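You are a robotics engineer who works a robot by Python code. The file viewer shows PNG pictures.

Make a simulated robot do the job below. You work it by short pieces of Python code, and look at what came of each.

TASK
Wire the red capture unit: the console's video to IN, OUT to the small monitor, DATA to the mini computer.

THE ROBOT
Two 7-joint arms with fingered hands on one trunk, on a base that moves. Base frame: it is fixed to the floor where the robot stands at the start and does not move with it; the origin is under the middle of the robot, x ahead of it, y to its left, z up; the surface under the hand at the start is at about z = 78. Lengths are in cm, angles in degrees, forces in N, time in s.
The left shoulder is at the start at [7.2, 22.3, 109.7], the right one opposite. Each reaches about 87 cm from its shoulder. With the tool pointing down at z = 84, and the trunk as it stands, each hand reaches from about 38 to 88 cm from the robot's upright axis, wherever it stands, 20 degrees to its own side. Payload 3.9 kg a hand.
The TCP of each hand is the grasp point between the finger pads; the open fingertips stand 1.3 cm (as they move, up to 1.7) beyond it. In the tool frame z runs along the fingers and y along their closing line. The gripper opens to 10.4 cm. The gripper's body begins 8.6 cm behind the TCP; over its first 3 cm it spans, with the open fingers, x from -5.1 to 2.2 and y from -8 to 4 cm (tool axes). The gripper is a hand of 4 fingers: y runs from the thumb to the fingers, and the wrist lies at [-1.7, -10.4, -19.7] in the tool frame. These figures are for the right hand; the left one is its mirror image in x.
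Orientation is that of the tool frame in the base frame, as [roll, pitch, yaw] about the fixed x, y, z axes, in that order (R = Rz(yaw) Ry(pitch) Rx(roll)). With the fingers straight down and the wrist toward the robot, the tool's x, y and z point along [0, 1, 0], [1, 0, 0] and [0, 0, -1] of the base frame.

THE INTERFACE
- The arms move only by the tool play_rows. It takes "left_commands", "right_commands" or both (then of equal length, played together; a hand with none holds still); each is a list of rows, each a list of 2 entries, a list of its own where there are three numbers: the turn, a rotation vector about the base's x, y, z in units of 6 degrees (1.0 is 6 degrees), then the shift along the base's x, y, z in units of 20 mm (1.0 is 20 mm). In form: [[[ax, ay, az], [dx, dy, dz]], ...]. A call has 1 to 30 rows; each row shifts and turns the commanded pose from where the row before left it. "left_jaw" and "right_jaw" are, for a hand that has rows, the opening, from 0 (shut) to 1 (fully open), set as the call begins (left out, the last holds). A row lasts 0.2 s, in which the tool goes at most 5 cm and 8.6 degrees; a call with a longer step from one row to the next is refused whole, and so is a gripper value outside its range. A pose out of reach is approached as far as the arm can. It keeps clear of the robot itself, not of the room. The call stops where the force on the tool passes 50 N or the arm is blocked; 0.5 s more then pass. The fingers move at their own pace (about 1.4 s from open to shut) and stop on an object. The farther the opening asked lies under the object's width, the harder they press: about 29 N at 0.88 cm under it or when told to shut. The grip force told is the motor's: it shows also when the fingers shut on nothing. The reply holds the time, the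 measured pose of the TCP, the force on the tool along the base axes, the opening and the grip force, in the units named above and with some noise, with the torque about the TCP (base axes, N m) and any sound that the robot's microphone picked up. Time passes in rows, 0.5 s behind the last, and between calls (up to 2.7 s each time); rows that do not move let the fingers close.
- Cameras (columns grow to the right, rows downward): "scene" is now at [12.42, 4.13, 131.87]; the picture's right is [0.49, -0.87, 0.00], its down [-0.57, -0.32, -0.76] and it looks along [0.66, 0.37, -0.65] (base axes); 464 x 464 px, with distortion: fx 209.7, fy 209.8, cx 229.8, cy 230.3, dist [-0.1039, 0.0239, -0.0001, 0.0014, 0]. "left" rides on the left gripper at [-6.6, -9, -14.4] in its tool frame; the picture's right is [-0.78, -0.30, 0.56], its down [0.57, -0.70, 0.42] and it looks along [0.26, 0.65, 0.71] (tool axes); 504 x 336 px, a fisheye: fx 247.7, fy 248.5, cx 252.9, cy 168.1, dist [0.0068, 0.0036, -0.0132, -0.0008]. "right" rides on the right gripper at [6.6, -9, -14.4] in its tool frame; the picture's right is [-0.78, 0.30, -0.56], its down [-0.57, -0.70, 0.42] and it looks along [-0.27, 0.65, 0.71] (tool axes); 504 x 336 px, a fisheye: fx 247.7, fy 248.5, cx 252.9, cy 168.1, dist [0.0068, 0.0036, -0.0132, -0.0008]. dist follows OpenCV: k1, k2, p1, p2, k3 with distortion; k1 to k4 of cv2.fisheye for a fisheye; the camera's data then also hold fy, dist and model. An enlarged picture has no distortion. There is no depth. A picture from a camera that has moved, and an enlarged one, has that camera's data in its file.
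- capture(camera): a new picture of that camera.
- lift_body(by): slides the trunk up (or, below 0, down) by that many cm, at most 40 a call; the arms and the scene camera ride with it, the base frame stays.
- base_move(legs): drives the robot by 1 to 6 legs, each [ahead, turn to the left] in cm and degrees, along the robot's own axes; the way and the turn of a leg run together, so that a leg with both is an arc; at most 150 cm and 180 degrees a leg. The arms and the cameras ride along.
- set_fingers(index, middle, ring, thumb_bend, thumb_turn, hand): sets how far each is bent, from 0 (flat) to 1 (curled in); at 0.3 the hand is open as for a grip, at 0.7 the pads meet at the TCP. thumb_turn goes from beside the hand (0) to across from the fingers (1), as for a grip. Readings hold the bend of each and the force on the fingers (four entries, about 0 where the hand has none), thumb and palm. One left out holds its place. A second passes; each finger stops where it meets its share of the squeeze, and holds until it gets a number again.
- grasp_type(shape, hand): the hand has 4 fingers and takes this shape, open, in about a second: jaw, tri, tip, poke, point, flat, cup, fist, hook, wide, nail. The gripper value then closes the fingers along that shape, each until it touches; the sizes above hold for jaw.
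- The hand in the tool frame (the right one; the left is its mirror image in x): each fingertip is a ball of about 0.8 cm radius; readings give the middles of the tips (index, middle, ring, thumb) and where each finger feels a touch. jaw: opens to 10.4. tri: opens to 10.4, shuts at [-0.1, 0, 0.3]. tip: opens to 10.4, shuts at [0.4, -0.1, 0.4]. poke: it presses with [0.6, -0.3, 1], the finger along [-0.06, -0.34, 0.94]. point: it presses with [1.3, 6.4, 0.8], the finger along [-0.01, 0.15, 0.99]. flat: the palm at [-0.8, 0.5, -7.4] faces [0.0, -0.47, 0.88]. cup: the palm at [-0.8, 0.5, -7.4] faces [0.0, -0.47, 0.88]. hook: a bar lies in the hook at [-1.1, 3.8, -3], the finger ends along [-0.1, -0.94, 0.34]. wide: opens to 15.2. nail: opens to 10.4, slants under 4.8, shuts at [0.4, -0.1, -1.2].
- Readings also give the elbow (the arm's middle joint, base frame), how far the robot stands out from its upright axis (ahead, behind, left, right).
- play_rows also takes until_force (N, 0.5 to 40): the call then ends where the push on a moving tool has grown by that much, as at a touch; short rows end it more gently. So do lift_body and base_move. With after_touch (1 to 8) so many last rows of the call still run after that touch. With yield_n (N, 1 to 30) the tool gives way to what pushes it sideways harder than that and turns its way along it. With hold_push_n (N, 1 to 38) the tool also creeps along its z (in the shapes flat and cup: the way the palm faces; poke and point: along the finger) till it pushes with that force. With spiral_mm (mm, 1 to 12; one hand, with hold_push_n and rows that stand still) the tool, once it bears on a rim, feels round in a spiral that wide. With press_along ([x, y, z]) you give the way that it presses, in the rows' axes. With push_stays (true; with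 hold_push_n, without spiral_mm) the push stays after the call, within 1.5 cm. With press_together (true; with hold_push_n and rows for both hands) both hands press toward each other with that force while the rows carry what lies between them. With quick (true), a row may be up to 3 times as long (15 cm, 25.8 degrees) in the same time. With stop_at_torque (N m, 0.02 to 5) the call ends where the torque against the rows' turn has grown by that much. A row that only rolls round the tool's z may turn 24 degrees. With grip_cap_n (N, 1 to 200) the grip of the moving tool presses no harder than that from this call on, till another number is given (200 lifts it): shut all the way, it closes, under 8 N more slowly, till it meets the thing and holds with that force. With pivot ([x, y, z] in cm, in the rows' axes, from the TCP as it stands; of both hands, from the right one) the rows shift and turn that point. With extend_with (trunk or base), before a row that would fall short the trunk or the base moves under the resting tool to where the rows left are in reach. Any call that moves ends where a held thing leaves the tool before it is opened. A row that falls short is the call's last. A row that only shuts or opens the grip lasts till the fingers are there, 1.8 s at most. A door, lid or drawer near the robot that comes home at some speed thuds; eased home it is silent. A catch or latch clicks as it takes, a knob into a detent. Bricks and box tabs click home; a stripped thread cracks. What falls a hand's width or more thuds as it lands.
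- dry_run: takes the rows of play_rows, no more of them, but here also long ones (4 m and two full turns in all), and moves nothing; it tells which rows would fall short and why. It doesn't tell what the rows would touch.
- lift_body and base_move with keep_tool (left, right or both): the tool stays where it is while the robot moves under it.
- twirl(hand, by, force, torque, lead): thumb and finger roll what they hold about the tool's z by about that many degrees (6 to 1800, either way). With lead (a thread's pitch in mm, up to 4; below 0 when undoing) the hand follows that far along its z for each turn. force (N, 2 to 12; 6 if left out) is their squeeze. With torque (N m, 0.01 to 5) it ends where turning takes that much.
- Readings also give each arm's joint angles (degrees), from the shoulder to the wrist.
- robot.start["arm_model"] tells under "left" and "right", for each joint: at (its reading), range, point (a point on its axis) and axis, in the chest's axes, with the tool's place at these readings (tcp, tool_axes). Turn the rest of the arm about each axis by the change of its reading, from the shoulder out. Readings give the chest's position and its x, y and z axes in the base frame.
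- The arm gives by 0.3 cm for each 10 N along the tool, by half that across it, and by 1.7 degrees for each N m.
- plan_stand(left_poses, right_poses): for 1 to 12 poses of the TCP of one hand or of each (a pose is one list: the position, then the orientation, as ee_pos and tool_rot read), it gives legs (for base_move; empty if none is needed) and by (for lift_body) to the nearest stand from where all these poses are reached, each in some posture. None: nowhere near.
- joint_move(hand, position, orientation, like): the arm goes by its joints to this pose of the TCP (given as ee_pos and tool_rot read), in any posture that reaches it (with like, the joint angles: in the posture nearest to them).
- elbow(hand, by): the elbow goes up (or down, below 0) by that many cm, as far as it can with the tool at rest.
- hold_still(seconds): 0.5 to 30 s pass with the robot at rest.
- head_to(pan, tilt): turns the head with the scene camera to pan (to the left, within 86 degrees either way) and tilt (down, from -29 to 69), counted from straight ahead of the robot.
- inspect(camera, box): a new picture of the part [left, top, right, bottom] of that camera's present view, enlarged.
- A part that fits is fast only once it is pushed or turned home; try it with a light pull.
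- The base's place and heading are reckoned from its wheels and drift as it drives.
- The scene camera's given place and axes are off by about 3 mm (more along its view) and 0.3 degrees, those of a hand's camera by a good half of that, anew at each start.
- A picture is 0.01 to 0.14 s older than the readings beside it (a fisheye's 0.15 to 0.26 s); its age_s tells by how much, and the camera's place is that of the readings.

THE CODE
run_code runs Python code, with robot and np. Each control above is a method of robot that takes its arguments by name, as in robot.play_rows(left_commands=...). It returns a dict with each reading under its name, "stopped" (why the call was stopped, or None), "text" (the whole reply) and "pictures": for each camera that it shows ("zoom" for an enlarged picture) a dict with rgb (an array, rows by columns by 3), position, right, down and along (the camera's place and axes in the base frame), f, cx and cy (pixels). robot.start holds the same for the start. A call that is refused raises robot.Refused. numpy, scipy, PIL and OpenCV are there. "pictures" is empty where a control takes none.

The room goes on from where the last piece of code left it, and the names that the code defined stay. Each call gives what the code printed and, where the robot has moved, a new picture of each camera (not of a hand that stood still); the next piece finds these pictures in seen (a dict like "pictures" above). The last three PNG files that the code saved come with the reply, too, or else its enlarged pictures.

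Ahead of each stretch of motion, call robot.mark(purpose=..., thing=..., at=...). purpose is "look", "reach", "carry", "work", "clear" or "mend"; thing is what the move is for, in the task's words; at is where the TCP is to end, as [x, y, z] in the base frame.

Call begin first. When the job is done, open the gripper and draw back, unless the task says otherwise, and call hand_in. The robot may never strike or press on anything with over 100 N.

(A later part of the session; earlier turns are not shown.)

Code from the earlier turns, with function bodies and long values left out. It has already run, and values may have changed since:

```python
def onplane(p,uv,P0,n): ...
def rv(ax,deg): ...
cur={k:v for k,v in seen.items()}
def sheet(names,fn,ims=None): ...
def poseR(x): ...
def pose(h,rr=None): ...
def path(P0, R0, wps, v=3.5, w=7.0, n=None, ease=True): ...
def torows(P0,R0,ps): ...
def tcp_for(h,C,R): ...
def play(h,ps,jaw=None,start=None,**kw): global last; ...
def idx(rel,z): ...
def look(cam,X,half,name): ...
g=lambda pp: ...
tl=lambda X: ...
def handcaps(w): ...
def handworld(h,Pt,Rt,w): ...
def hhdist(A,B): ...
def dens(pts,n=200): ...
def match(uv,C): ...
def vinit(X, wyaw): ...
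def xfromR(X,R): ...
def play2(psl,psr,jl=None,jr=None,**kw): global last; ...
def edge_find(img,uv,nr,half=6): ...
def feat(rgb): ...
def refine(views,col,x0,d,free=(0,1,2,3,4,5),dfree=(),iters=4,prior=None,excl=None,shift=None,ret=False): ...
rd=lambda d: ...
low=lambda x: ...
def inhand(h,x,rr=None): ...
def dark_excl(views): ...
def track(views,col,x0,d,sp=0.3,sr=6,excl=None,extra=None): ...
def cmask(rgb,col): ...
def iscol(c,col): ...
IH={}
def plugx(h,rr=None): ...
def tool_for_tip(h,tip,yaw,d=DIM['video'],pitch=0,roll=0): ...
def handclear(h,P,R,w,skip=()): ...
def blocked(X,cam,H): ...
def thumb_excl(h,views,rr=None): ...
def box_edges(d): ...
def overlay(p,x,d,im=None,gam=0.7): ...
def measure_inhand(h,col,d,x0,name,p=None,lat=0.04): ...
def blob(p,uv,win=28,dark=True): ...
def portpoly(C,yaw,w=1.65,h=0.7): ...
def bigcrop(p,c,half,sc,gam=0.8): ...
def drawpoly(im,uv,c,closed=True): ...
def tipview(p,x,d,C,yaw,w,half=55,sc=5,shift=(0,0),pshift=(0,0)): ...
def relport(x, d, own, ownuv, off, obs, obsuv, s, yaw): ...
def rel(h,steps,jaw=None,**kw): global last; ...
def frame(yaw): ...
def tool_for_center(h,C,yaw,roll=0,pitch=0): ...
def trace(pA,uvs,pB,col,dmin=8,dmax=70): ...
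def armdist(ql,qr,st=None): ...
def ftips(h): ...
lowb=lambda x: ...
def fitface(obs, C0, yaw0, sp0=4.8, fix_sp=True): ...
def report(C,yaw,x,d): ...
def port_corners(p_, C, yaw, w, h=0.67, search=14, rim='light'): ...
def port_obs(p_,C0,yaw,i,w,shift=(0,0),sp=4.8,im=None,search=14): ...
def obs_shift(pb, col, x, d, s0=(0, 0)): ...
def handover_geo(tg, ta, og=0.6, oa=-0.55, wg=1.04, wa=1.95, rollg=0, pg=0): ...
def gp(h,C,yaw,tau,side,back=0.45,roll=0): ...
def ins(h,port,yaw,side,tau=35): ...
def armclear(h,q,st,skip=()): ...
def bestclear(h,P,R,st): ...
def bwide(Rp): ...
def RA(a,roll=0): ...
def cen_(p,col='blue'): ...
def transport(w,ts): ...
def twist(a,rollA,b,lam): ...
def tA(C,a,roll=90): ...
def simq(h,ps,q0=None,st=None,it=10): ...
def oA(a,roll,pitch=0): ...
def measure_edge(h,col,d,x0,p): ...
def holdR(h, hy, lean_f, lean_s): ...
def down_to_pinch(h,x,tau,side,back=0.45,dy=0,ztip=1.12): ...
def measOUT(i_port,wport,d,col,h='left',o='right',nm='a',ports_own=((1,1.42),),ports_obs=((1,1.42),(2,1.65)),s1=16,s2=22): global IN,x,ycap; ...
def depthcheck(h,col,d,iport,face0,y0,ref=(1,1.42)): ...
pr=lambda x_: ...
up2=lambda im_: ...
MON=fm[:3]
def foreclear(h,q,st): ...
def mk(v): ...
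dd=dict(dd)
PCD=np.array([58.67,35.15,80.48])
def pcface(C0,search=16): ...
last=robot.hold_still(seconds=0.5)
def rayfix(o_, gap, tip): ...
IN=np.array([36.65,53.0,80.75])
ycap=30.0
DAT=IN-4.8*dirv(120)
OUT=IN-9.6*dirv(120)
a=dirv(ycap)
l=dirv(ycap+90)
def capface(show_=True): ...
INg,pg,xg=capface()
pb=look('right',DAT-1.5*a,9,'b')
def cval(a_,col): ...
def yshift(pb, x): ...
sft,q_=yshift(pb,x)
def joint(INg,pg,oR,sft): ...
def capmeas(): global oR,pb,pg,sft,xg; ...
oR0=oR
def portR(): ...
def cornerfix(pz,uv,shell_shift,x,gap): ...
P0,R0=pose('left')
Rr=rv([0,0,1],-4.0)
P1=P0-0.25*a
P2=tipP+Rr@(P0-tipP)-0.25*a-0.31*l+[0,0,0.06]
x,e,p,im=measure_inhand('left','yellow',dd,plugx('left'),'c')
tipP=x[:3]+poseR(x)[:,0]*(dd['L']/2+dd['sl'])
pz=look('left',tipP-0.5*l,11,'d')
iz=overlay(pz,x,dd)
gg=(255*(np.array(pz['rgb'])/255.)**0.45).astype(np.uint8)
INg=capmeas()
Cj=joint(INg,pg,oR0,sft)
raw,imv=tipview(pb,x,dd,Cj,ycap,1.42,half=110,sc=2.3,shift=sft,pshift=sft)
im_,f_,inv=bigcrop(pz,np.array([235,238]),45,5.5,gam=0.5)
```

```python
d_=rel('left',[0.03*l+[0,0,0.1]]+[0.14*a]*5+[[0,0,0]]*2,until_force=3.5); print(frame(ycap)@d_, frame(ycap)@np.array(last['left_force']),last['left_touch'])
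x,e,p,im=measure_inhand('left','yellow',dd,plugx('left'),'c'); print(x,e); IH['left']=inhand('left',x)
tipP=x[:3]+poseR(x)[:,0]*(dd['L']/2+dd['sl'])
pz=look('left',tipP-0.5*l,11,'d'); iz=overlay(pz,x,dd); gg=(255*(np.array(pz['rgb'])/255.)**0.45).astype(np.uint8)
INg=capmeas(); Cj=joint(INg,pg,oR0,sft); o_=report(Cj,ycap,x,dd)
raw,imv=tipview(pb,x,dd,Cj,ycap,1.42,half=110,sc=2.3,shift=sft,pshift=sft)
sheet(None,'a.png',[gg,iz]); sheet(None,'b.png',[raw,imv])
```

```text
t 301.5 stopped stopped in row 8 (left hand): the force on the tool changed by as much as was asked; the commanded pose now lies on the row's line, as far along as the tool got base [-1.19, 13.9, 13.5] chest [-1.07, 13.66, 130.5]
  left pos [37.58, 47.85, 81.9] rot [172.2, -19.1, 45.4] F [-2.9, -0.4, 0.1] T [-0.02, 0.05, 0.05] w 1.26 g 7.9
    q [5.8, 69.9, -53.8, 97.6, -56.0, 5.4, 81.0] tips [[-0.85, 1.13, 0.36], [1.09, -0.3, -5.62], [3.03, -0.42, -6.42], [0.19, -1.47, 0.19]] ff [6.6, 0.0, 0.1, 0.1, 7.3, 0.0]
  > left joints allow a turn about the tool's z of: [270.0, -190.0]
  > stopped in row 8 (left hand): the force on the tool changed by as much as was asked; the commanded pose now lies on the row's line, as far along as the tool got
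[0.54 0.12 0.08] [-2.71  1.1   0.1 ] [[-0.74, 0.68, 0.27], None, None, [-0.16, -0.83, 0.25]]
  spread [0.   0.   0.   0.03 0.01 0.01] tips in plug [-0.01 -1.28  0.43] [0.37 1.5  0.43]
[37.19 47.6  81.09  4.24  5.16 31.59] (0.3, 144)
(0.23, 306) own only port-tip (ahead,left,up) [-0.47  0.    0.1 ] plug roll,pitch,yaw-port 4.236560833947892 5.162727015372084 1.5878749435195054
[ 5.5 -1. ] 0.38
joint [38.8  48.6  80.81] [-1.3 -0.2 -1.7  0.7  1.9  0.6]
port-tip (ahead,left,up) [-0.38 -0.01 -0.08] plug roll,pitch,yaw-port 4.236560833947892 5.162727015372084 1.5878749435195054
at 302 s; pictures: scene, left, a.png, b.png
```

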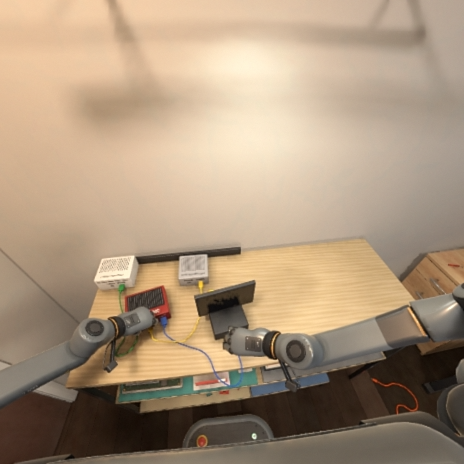

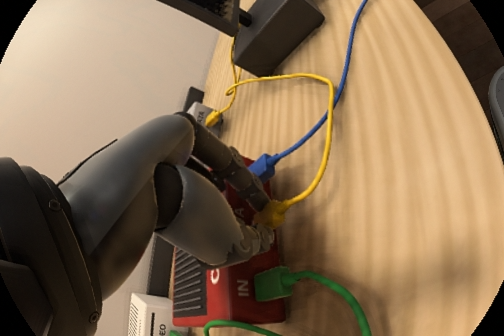

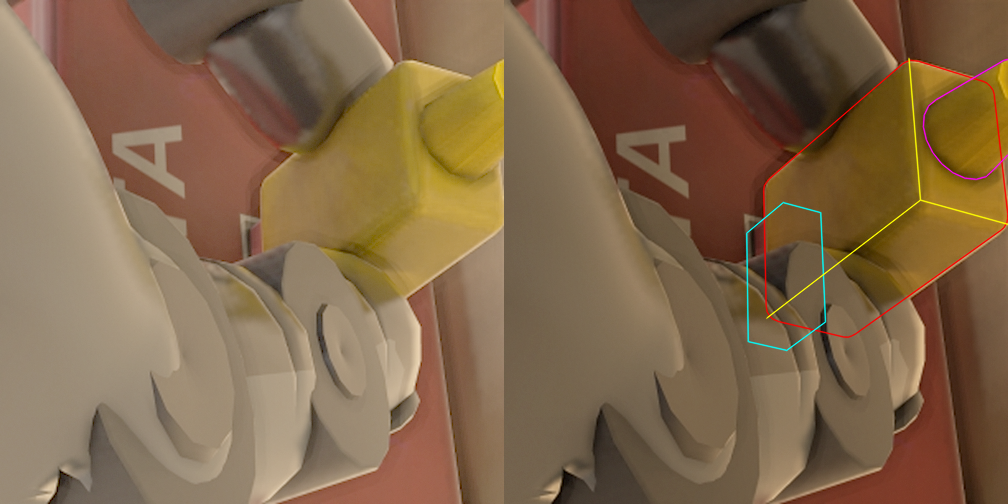

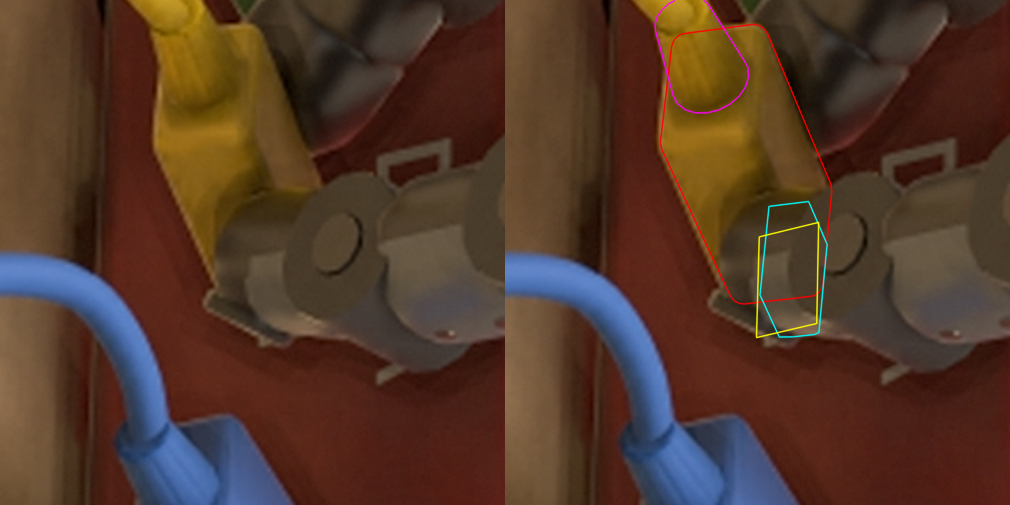

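```python
cur.update(seen); INg1=INg
rel('left',[[0,0,-0.08],[0,0,-0.06],[0,0,0]],grip_cap_n=18); print(frame(ycap)@np.array(last['left_force']),last['left_touch'])
d_=rel('left',[0.16*a]*10+[[0,0,0]],until_force=12); print(frame(ycap)@d_, frame(ycap)@np.array(last['left_force']),last['left_touch'])
x,e,p,im=measure_inhand('left','yellow',dd,plugx('left'),'c'); print(x,e); IH['left']=inhand('left',x)
tipP=x[:3]+poseR(x)[:,0]*(dd['L']/2+dd['sl'])
pz=look('left',tipP-0.5*l-0.6*a,14,'d'); iz=overlay(pz,x,dd); gg=(255*(np.array(pz['rgb'])/255.)**0.45).astype(np.uint8)
INg=capmeas()
sheet(None,'a.png',[gg,iz,g(pb)])
```

```text
t 302.4 stopped None base [-1.19, 13.9, 13.6] chest [-1.12, 13.67, 130.51]
  left pos [37.42, 47.86, 81.77] rot [172.2, -19.0, 45.3] F [-4.0, 0.4, 1.0] T [0.01, 0.03, 0.07] w 1.12 g 17.4
    q [5.7, 69.6, -53.8, 97.4, -56.0, 5.4, 80.8] tips [[-0.8, 1.03, 0.2], [1.09, -0.3, -5.62], [3.03, -0.42, -6.42], [0.16, -1.41, 0.16]] ff [15.2, 0.0, 0.0, 0.0, 17.6, 0.1]
  > left joints allow a turn about the tool's z of: [270.0, -190.0]
[-3.26  2.35  1.  ] [[-0.57, 0.57, 0.28], None, None, [-0.01, -0.91, 0.24]]
t 304.8 stopped None base [-1.19, 13.9, 13.5] chest [-1.05, 13.49, 130.45]
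  left pos [38.78, 48.17, 81.84] rot [172.2, -18.8, 45.2] F [-8.5, -3.7, 2.1] T [0.0, 0.04, 0.05] w 1.12 g 17.6
    q [7.8, 68.7, -54.3, 95.2, -55.3, 7.0, 81.0] tips [[-0.8, 1.03, 0.2], [1.09, -0.3, -5.62], [3.02, -0.48, -6.49], [0.01, -1.51, 0.33]] ff [16.7, 0.0, 0.0, 0.0, 18.5, 0.0]
  > left joints allow a turn about the tool's z of: [270.0, -200.0]
  > heard: snap
[ 1.33 -0.41  0.07] [-9.21  1.05  2.1 ] [[-0.71, 0.59, 0.32], None, None, [-0.04, -0.85, 0.34]]
  spread [0.01 0.   0.01 0.07 0.03 0.02] tips in plug [ 0.17 -1.61  0.5 ] [0.45 1.02 0.19]
[38.   48.21 81.12  2.98  3.29 30.92] (0.66, 131)
(0.23, 320) own only port-tip (ahead,left,up) [-1.   -0.07  0.02] plug roll,pitch,yaw-port 2.9846564404901326 3.28738878789943 0.9174130780958905
[-4.5  5.5] 0.62
at 305 s; pictures: scene, left, a.png
```

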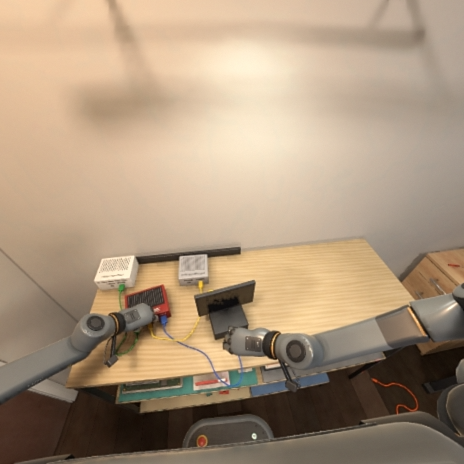

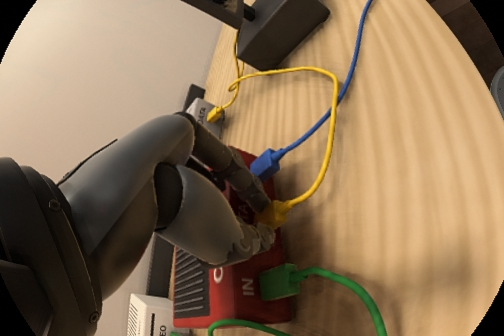

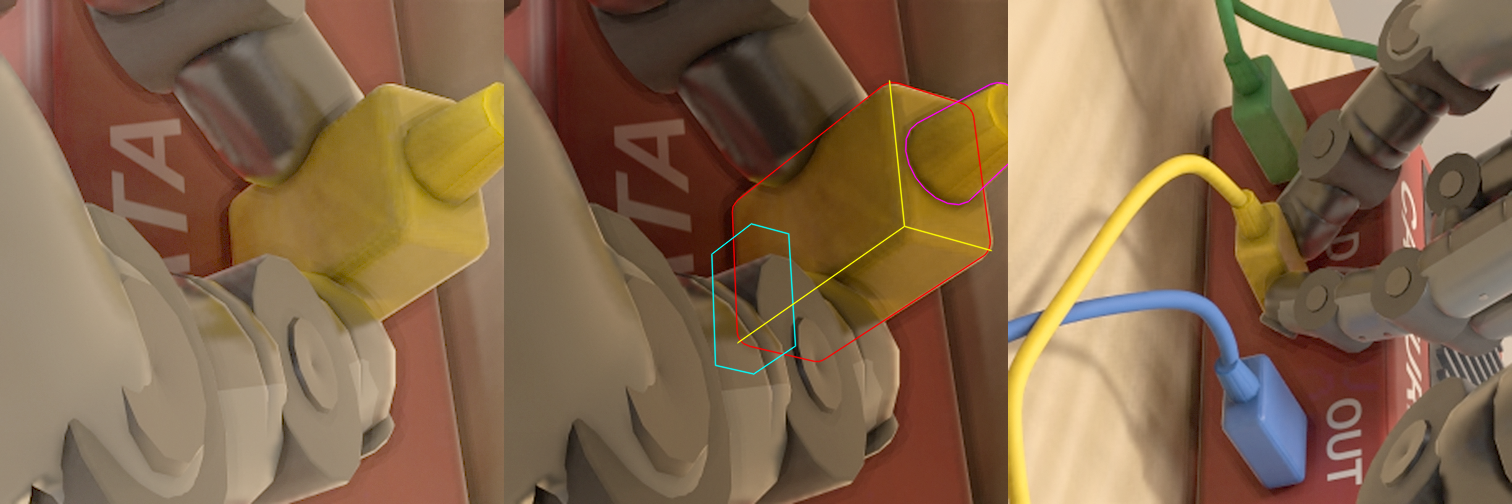

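```python
cur.update(seen); print('capture moved',frame(ycap)@(INg-INg1))
robot.mark(purpose='work',thing='light pull on the yellow plug in DATA',at=(pose('left')[0]-0.5*a).tolist())
d_=rel('left',[-0.2*a+0.015*l+[0,0,0.012]]*5+[[0,0,0]]*2); print(frame(ycap)@d_, frame(ycap)@np.array(last['left_force']),last['left_touch'])
x,e,p,im=measure_inhand('left','yellow',dd,plugx('left'),'c'); print(x,e); IH['left']=inhand('left',x)
tipP=x[:3]+poseR(x)[:,0]*(dd['L']/2+dd['sl'])
pz=look('left',tipP-0.5*l-0.6*a,14,'d'); gg=(255*(np.array(pz['rgb'])/255.)**0.45).astype(np.uint8)
INg=capmeas()
sheet(None,'a.png',[gg,g(pb)])
```

```text
capture moved [0.48 0.02 0.03]
t 306.3 stopped None base [-1.18, 13.9, 13.5] chest [-0.89, 13.61, 130.42]
  left pos [38.28, 48.27, 81.68] rot [172.1, -19.1, 45.5] F [3.1, 2.6, -1.1] T [0.02, -0.02, 0.01] w 1.05 g 18.2
    q [6.5, 69.0, -53.6, 96.1, -55.4, 6.1, 80.3] tips [[-0.78, 1.17, 0.31], [1.09, -0.3, -5.62], [3.02, -0.48, -6.49], [0.26, -1.25, 0.18]] ff [15.5, 0.0, 0.0, 0.0, 15.4, 0.1]
  > left joints allow a turn about the tool's z of: [270.0, -200.0]
[-0.38  0.34 -0.16] [ 3.98  0.7  -1.1 ] [[-0.67, 0.71, 0.26], None, None, [-0.07, -0.79, 0.27]]
  spread [0.01 0.   0.   0.1  0.07 0.09] tips in plug [ 0.09 -1.39  0.45] [0.39 1.23 0.41]
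[37.89 48.14 80.94  4.25  0.85 28.68] (0.6, 135)
(0.23, 315) own only port-tip (ahead,left,up) [-1.   -0.07 -0.  ] plug roll,pitch,yaw-port 4.250079343670526 0.8478125493305398 -1.317884414010262
[3.5 8. ] 0.63
at 306 s; pictures: scene, left, a.png
```

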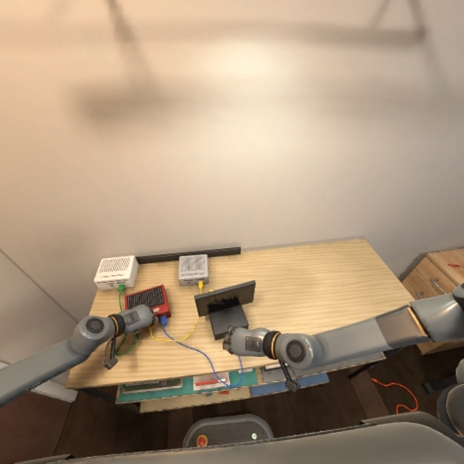

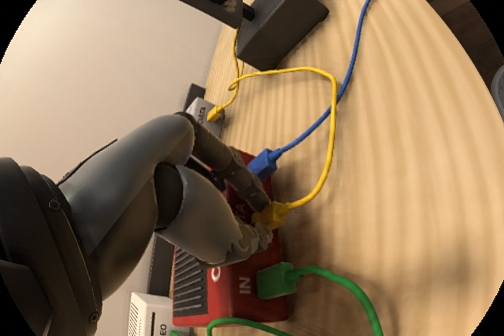

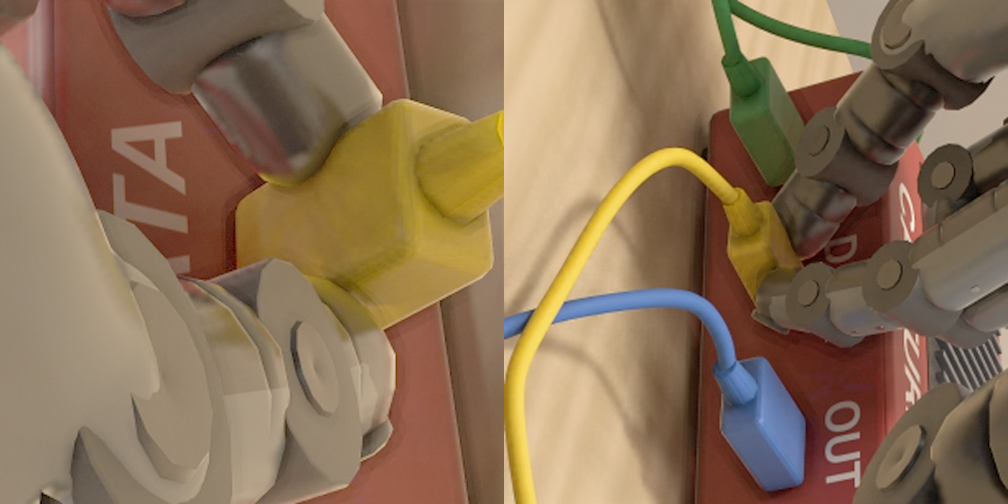

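```python
print(last['text'][:1500])
print(a,l,IN,DAT,OUT,MON,PCD)
print(pose('left'),pose('right'))
p=robot.capture(camera='left')['pictures']['left']
s=robot.capture(camera='scene')['pictures']['scene']
from PIL import Image
Image.fromarray(p['rgb']).resize((1008,672)).save('l.png')
Image.fromarray(s['rgb']).resize((928,928)).save('s.png')
```

```text
time: 306.3
left_ee_pos: [38.28, 48.27, 81.68]
left_tool_rot: [172.1, -19.1, 45.5]
left_force: [3.1, 2.6, -1.1]
left_mean force: [2.62, 1.24, -2.1]
left_wrist_torque: [0.02, -0.02, 0.01]
left_width: 1.05
left_gripper_force: 18.2
left_shape: tip
left_bend: [0.68, 1.0, 1.0, 0.66, 1.0]
left_finger forces: [15.5, 0.0, 0.0, 0.0, 15.4, 0.1]
left_fingertips: [[-0.78, 1.17, 0.31], [1.09, -0.3, -5.62], [3.02, -0.48, -6.49], [0.26, -1.25, 0.18]]
left_touch: [[-0.67, 0.71, 0.26], -, -, [-0.07, -0.79, 0.27]]
left_joint angles: [6.5, 69.0, -53.6, 96.1, -55.4, 6.1, 80.3]
left_elbow: [-1.46, 63.49, 118.25]
right_ee_pos: [35.81, 17.51, 87.79]
right_tool_rot: [167.5, 32.8, -174.6]
right_force: [-0.2, -0.3, 0.7]
right_mean force: [0.15, -0.02, 0.52]
right_wrist_torque: [0.01, 0.01, -0.01]
right_width: 3.44
right_gripper_force: 0.2
right_shape: tip
right_bend: [0.59, 0.93, 0.95, 0.57, 1.0]
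right_finger forces: [0.0, 0.0, 0.1, 0.0, 0.0, 0.0]
right_fingertips: [[0.92, 2.3, 0.36], [-1.09, -0.45, -4.62], [-3.04, -0.77, -5.45], [0.0, -2.46, 0.14]]
right_joint angles: [47.1, 66.5, -106.2, 117.8, -63.0, -22.8, 79.1]
right_elbow: [32.25, -25.44, 123.0]
left joints allow a turn about the tool's z of: [270.0, -200.0]
trunk travel left (down, up): [-75.7, 18.3]
robot x, y, heading: [-1.18, 13.9, 13.5]
stands out: [49.9, 23.5, 55.4, 53.5]
chest position: [-0.89, 13.61, 130.42]
chest axes: [[0.9723, 0.2339, -0.0008], [-0.2339, 0.9723, -0.0003], [0.0007, 0.0004, 1.0]]
head pan, tilt: [-4.9, 41.9]
[0.87 0.5  0.  ] [-0.5   0.87  0.  ] [36.65 53.   80.75] [39.05 48.84 80.75] [41.45 44.69 80.75] [39.82 19.65 80.77] [58.67 35.15 80.48]
(array([38.28, 48.27, 81.68]), array([[ 0.66,  0.67,  0.33],
       [ 0.67, -0.73,  0.13],
       [ 0.33,  0.13, -0.94]])) (array([35.81, 17.51, 87.79]), array([[-0.84, -0.21,  0.51],
       [-0.08,  0.96,  0.27],
       [-0.54,  0.18, -0.82]]))
at 306 s; pictures: l.png, s.png
```

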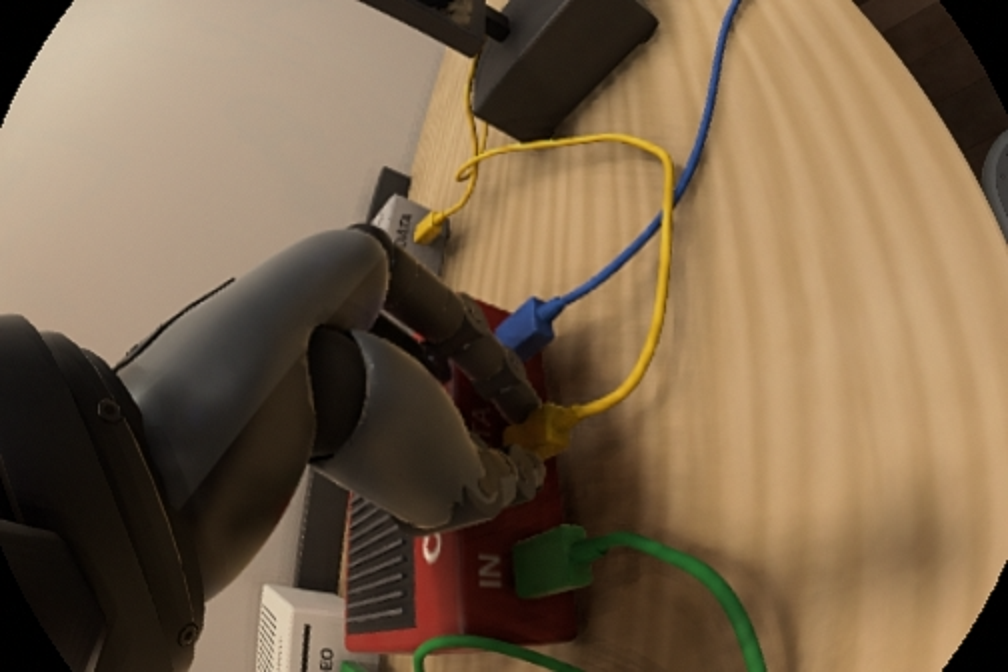

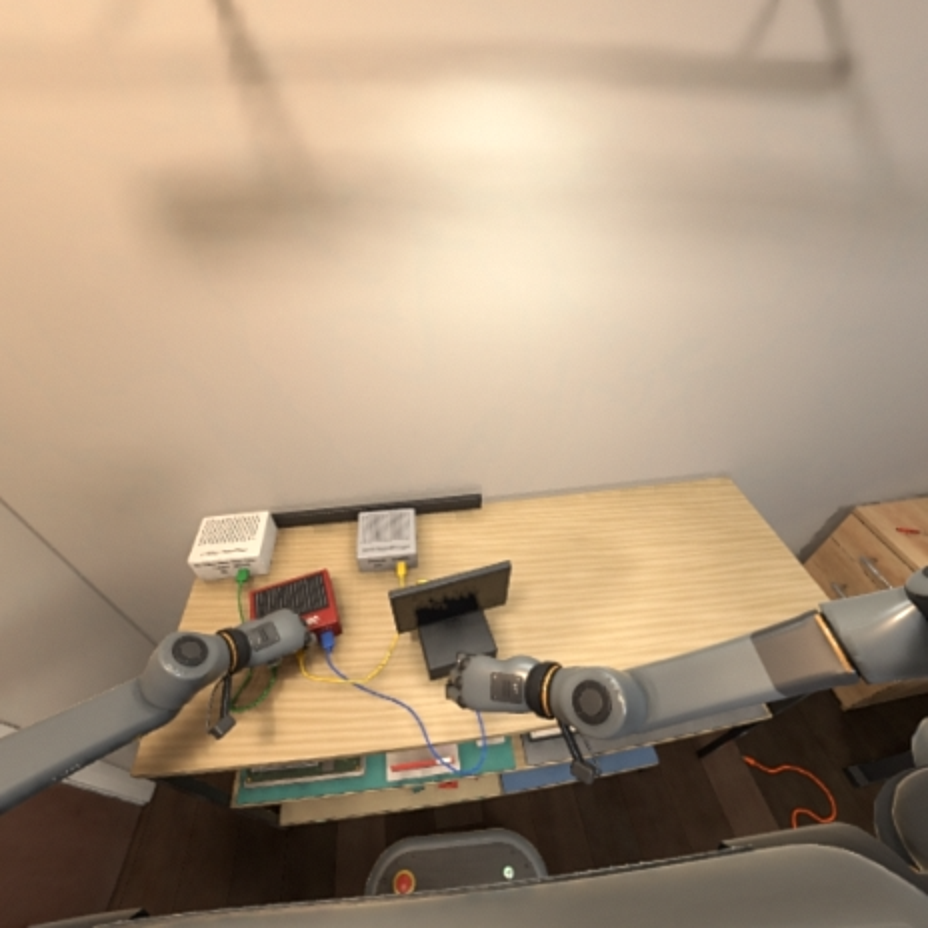

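```python
robot.mark(purpose='clear',thing='DATA plug in the red capture unit',at=[36.0,47.0,88.0])
print(rel('left',[0.2*a,0.15*a]))
print(last['left_force'])
Z=np.zeros(3); U=np.array([0,0,1.])
if not last['stopped']:
    print(rel('left',[Z,Z,0.6*U-0.15*a,1.3*U-0.5*a,2.0*U-0.9*a,2.4*U-1.1*a],jaw=0.23))
print(last['text'][:600])
```

```text
t 307.2 stopped None base [-1.19, 13.9, 13.6] chest [-1.03, 13.76, 130.44]
  left pos [38.51, 48.35, 81.86] rot [172.1, -19.0, 45.3] F [-1.2, -0.2, -1.4] T [-0.02, 0.0, 0.0] w 1.05 g 8.2
    q [6.8, 68.9, -53.7, 95.8, -55.2, 6.5, 80.3] tips [[-0.78, 1.17, 0.31], [1.09, -0.3, -5.62], [3.02, -0.48, -6.49], [0.17, -1.31, 0.17]] ff [15.3, 0.0, 0.0, 0.0, 15.4, 0.1]
  > left joints allow a turn about the tool's z of: [270.0, -200.0]
[0.23 0.08 0.18]
[-1.2, -0.2, -1.4]
t 309.7 stopped None base [-1.19, 13.9, 13.5] chest [-0.98, 13.61, 130.47]
  left pos [36.1, 46.86, 88.22] rot [172.1, -19.2, 45.4] F [1.0, -0.1, -0.2] T [-0.02, 0.04, -0.01] w 2.46 g 0.0
    q [11.9, 83.9, -60.8, 111.2, -54.0, 0.0, 88.5] tips [[-0.79, 1.87, 0.39], [1.11, -0.27, -4.57], [3.05, -0.74, -5.37], [-0.01, -2.14, 0.19]] ff [0.1, 0.0, 0.1, 0.0, 0.0, 0.0]
  > left joints allow a turn about the tool's z of: [280.0, -190.0]
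[-2.41 -1.49  6.36]
time: 309.7
left_ee_pos: [36.1, 46.86, 88.22]
left_tool_rot: [172.1, -19.2, 45.4]
left_force: [1.0, -0.1, -0.2]
left_wrist_torque: [-0.02, 0.04, -0.01]
left_width: 2.46
left_gripper_force: 0.0
left_shape: tip
left_bend: [0.61, 0.93, 0.95, 0.6, 1.0]
left_finger forces: [0.1, 0.0, 0.1, 0.0, 0.0, 0.0]
left_fingertips: [[-0.79, 1.87, 0.39], [1.11, -0.27, -4.57], [3.05, -0.74, -5.37], [-0.01, -2.14, 0.19]]
left_joint angles: [11.9, 83.9, -60.8, 111.2, -54.0, 0.0, 88.5]
left_elbow: [-1.18, 65.44, 125.58]
right_ee_pos: [35.81, 17.66, 87.83]
right_tool_rot: [167.4, 32.9, -174.5]
right_force: [0.9, -0.
at 310 s; pictures: scene, left
```

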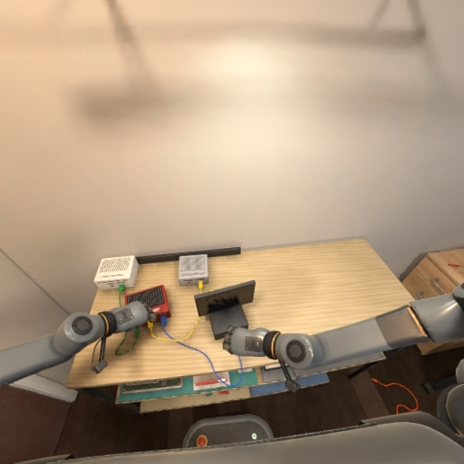

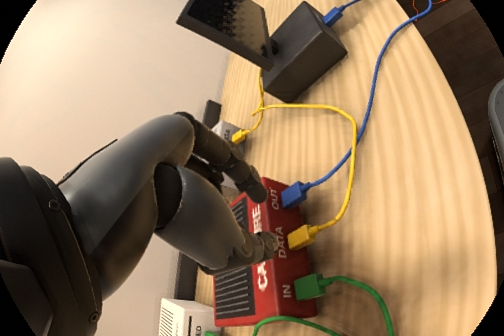

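```python
cur.update(seen)
z1=robot.inspect(camera='left',box=[255,165,365,315])['pictures']['zoom']
z2=robot.inspect(camera='left',box=[300,0,360,45])['pictures']['zoom']
z3=robot.inspect(camera='left',box=[215,110,275,160])['pictures']['zoom']
r=robot.capture(camera='right')['pictures']['right']
Image.fromarray(z1['rgb']).save('a.png')
ims=[Image.fromarray(z['rgb']).resize((600,int(600*z['rgb'].shape[0]/z['rgb'].shape[1]))) for z in (z2,z3)]
W=Image.new('RGB',(1200,max(i.size[1] for i in ims)))
for k,i in enumerate(ims): W.paste(i,(600*k,0))
W.save('b.png')
Image.fromarray(r['rgb']).resize((1008,672)).save('c.png')
PL,RL=pose('left'); PR,RR=pose('right')
for tgt in ([30,49,96],[29,51,96],[31,52,97],[30,54,95]):
    ps=path(PL,RL,[(np.array(tgt,float),RL)],v=3.0)
    m=simq('left',ps); print('L',tgt,m[0],m[1],m[2],np.round(m[3][-1]))
    print(robot.dry_run(left_commands=torows(PL,RL,ps))['text'][:200])
for tgt in ([33,8,97],[33,10,95],[32,12,95],[34,5,95]):
    ps=path(PR,RR,[(np.array(tgt,float),RR)],v=3.0)
    m=simq('right',ps); print('R',tgt,m[0],m[1],m[2],np.round(m[3][-1]))
    print(robot.dry_run(right_commands=torows(PR,RR,ps))['text'][:200])
```

```text
L [30, 49, 96] 18.81608386034543 8.013091887208826e-08 15.270714720423111 [-41.  93.  -7. 125. -46.   6.  80.]
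every row is in reach
left fingertips at the last pose, as now bent (base frame): [[31.0, 47.3, 95.5], [29.1, 49.5, 100.5], [29.8, 51.0, 101.9], [28.8, 50.7, 95.4]]
L [29, 51, 96] 17.84220961081494 2.4585243598987488e-08 16.58453323156708 [-48.  89.   1. 123. -44.  10.  75.]
every row is in reach
left fingertips at the last pose, as now bent (base frame): [[30.0, 49.3, 95.5], [28.1, 51.5, 100.5], [28.8, 53.0, 101.9], [27.8, 52.7, 95.4]]
L [31, 52, 97] 22.403527109472535 2.018694278277219e-08 15.840086583128581 [-43.  92.  -1. 122. -41.  11.  76.]
every row is in reach
left fingertips at the last pose, as now bent (base frame): [[32.0, 50.3, 96.5], [30.1, 52.5, 101.5], [30.9, 54.0, 102.9], [29.8, 53.7, 96.4]]
L [30, 54, 95] 23.78729495966858 1.5271640110720316e-08 14.339270025430924 [-42.  87.  -3. 118. -41.  15.  72.]
every row is in reach
left fingertips at the last pose, as now bent (base frame): [[31.0, 52.3, 94.5], [29.1, 54.5, 99.5], [29.8, 56.0, 100.8], [28.8, 55.7, 94.3]]
R [33, 8, 97] 6.254104599479774 1.151592725159876e-06 12.186423276479175 [  49.  100. -101.  138. -104.  -11.  120.]
every row is in reach
right fingertips at the last pose, as now bent (base frame): [[31.9, 10.3, 96.6], [31.6, 6.5, 101.3], [32.9, 6.2, 103.0], [33.5, 5.8, 96.4]]
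R [33, 10, 95] 9.748303957993954 3.401375131331099e-08 6.257005035439406 [  46.   92. -102.  134.  -86.  -15.   98.]
every row is in reach
right fingertips at the last pose, as now bent (base frame): [[31.9, 12.3, 94.7], [31.6, 8.5, 99.4], [32.9, 8.2, 101.0], [33.6, 7.8, 94.5]]
R [32, 12, 95] 8.326188283620269 2.357245955082507e-10 5.113404421820746 [  47.   87. -107.  136.  -71.  -20.   82.]
every row is in reach
right fingertips at the last pose, as now bent (base frame): [[30.9, 14.3, 94.7], [30.6, 10.5, 99.4], [31.9, 10.2, 101.0], [32.5, 9.8, 94.5]]
R [34, 5, 95] 9.751488204746778 8.215367567449078e-08 16.431906522764947 [  57.  101. -108.  134. -124.  -13.  141.]
every row is in reach
right fingertips at the last pose, as now bent (base frame): [[32.9, 7.3, 94.6], [32.6, 3.6, 99.3], [33.9, 3.2, 101.0], [34.6, 2.8, 94.4]]
at 310 s; pictures: scene, a.png, b.png, c.png
```

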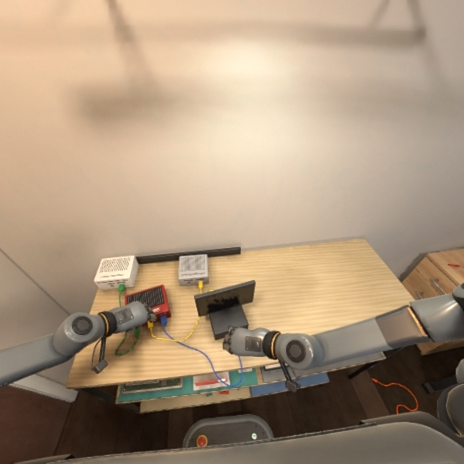

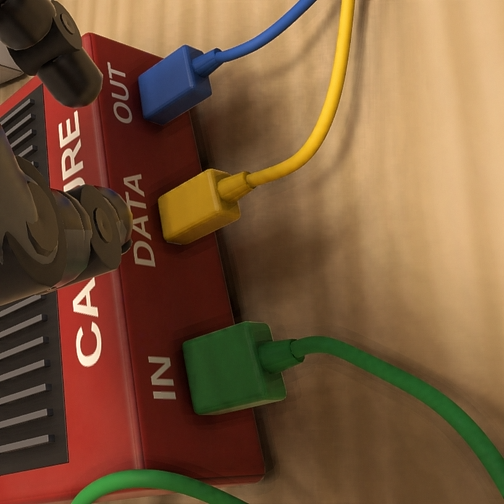

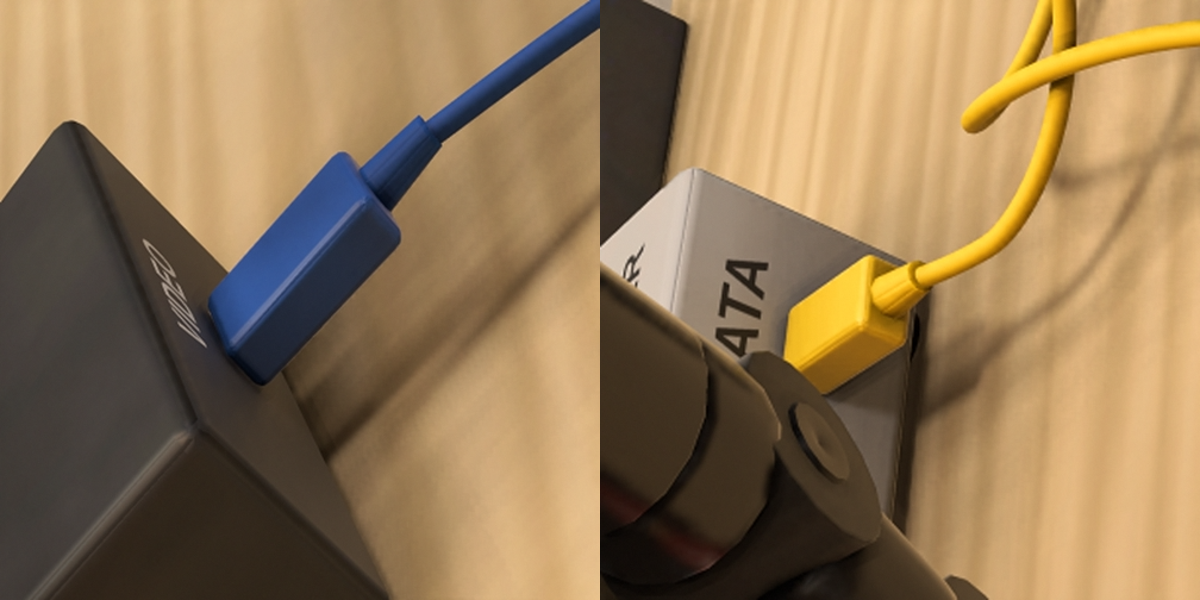

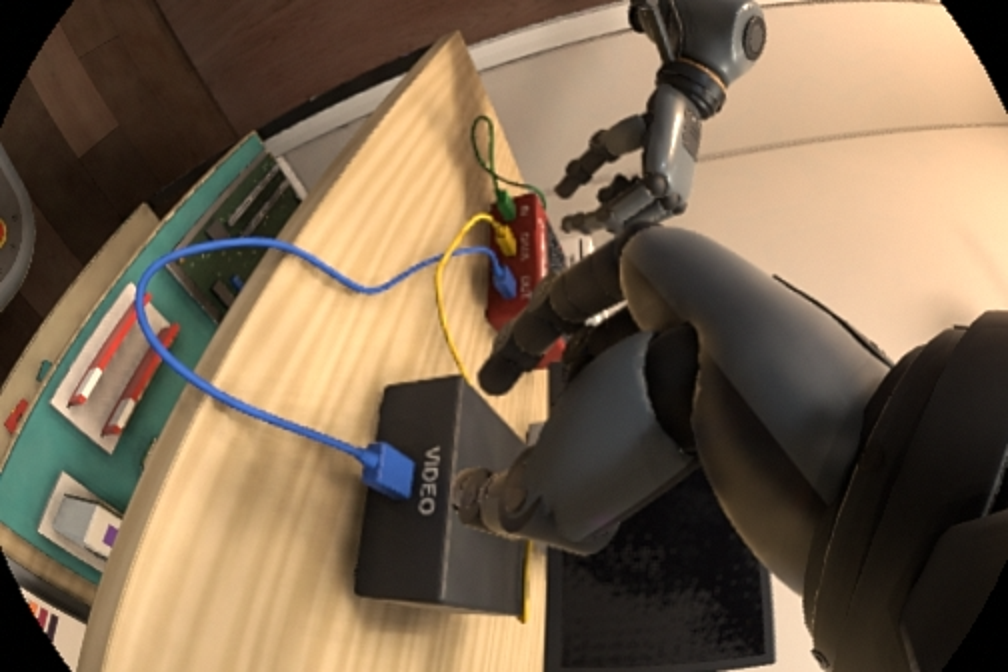

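```python
PL,RL=pose('left'); PR,RR=pose('right')
TL=np.array([30,52,95.]); TR=np.array([32,12,95.])
robot.mark(purpose='clear',thing='red capture unit and small monitor',at=TL.tolist())
psl=path(PL,RL,[(PL+np.array([-2.0,1.0,3.5]),None),(TL,RL)],n=7)
psr=path(PR,RR,[(TR,RR)],n=7)
play2(psl,psr,1.0,1.0)
```

```text
t 311.6 stopped None base [-1.19, 13.9, 13.5] chest [-0.95, 13.65, 130.48]
  left pos [30.1, 52.24, 94.89] rot [172.0, -19.2, 45.3] F [0.2, 0.0, -0.1] T [0.04, 0.0, -0.01] w 9.9 g 0.1
    q [-40.7, 88.8, -5.7, 120.1, -42.7, 11.6, 73.8] tips [[-1.26, 5.72, 0.27], [1.11, -0.27, -4.57], [3.05, -0.74, -5.37], [-0.01, -6.06, 0.16]] ff [0.0, 0.0, 0.1, 0.0, 0.1, 0.0]
  right pos [31.85, 12.0, 95.07] rot [167.4, 32.9, -174.5] F [-0.8, -0.2, -0.4] T [0.0, -0.01, 0.0] w 9.15 g 0.0
    q [45.2, 87.7, -106.0, 136.1, -70.6, -19.4, 80.4] tips [[1.21, 5.86, 0.33], [-1.09, -0.45, -4.62], [-3.04, -0.77, -5.45], [-0.04, -5.96, 0.1]] ff [0.1, 0.0, 0.1, 0.0, 0.0, 0.0]
  > left joints allow a turn about the tool's z of: [240.0, -180.0]
  > right joints allow a turn about the tool's z of: [220.0, -40.0]
at 312 s; pictures: scene, right, left
```

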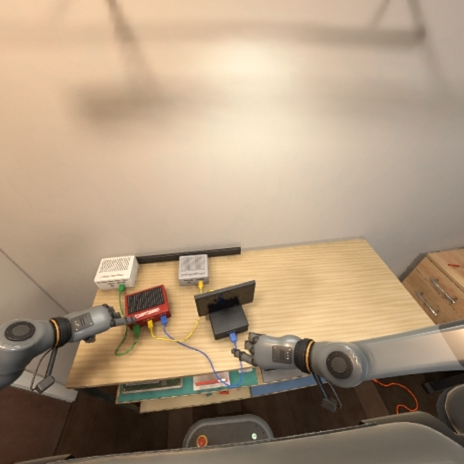

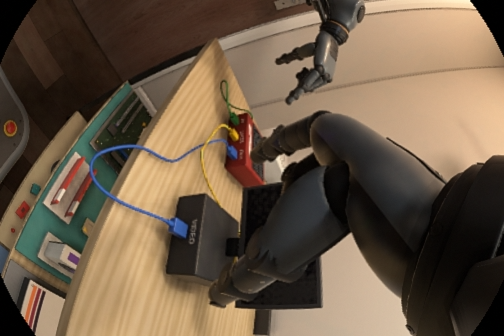

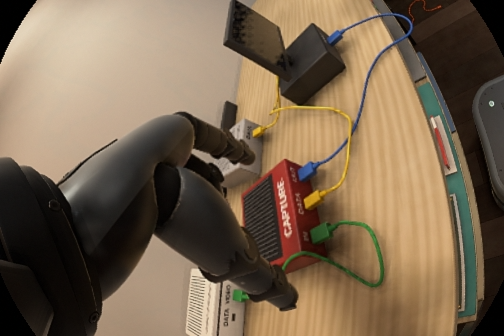

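```python
cur.update(seen)
z1=robot.inspect(camera='scene',box=[85,235,275,400])['pictures']['zoom']
z2=robot.inspect(camera='left',box=[205,265,275,335])['pictures']['zoom']
z3=robot.inspect(camera='scene',box=[95,255,175,335])['pictures']['zoom']
z4=robot.inspect(camera='left',box=[270,150,360,255])['pictures']['zoom']
Image.fromarray(z1['rgb']).resize((928,928)).save('a.png')
W=Image.new('RGB',(1200,600))
W.paste(Image.fromarray(z2['rgb']).resize((600,600)),(0,0)); W.paste(Image.fromarray(z3['rgb']).resize((600,600)),(600,0)); W.save('b.png')
Image.fromarray(z4['rgb']).save('c.png')
```

```text
at 316 s; pictures: a.png, b.png, c.png
```

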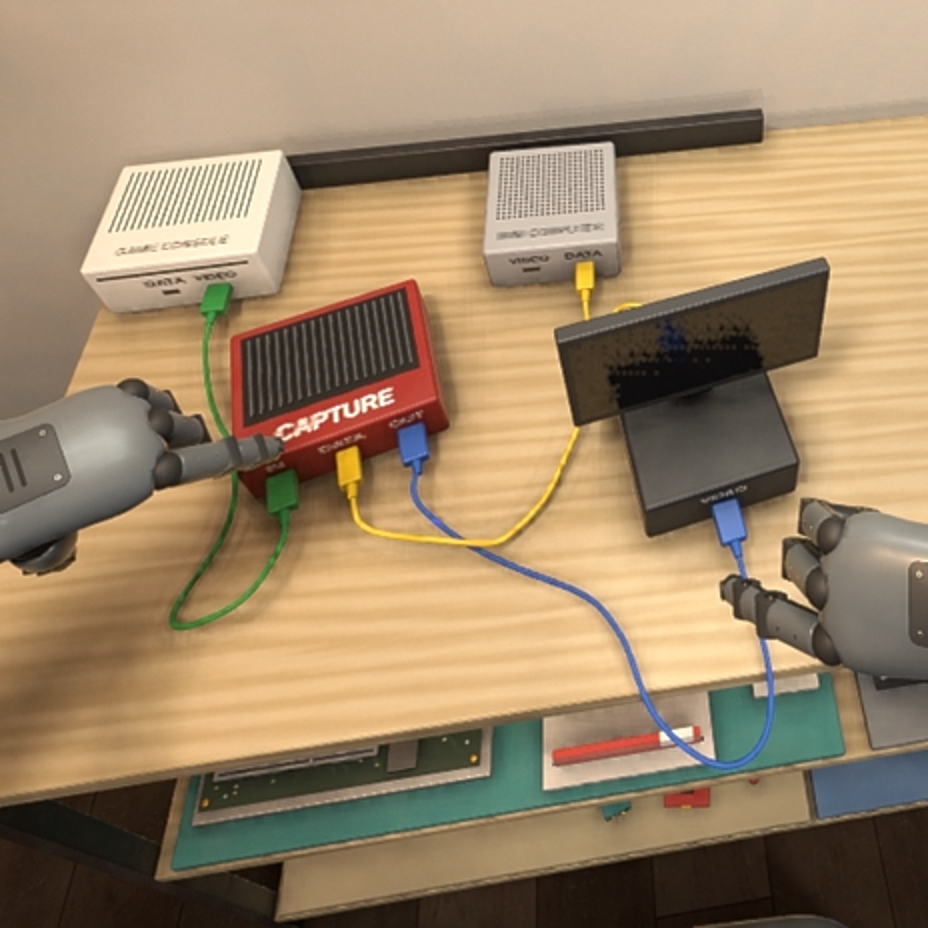

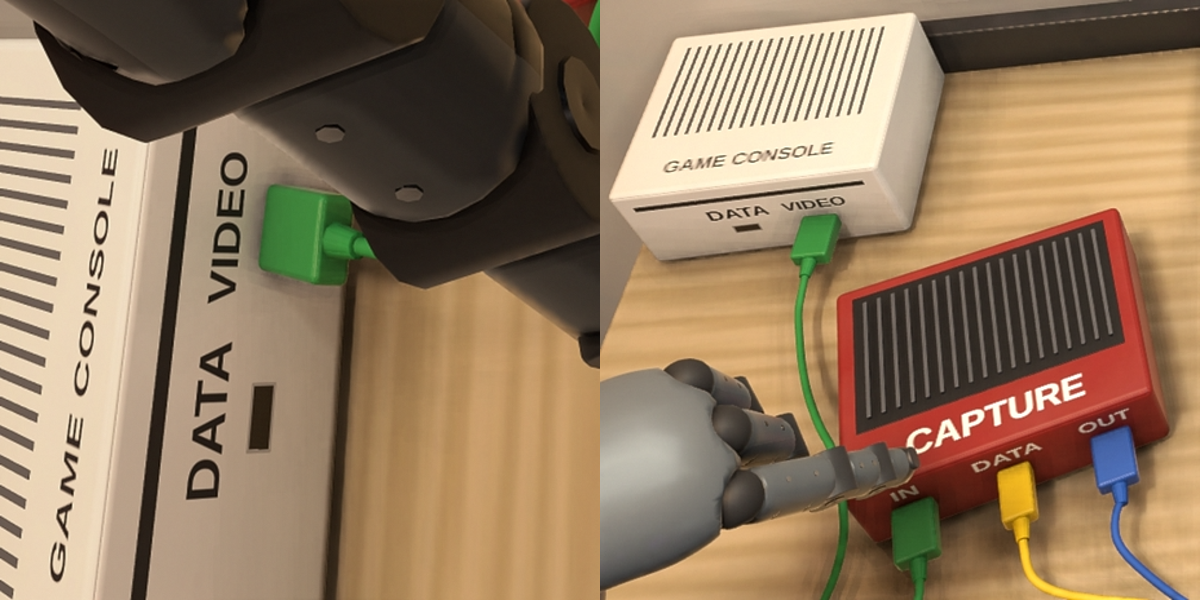

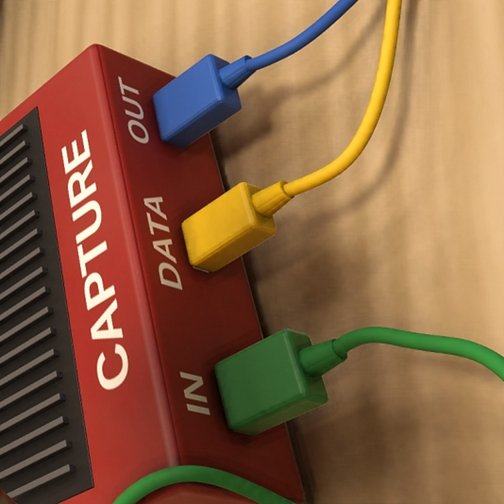

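```python
def zz(cam,box):
    return Image.fromarray(robot.inspect(camera=cam,box=box)['pictures']['zoom']['rgb']).resize((600,600))
ims=[zz('left',[298,185,330,217]),zz('left',[292,155,324,187]),zz('left',[304,218,336,250]),zz('right',[215,110,265,160])]
W=Image.new('RGB',(1200,1200))
for k,i in enumerate(ims): W.paste(i,(600*(k%2),600*(k//2)))
W.save('a.png')
zz('left',[243,116,275,148]).save('b.png')
```

```text
at 322 s; pictures: a.png, b.png
```

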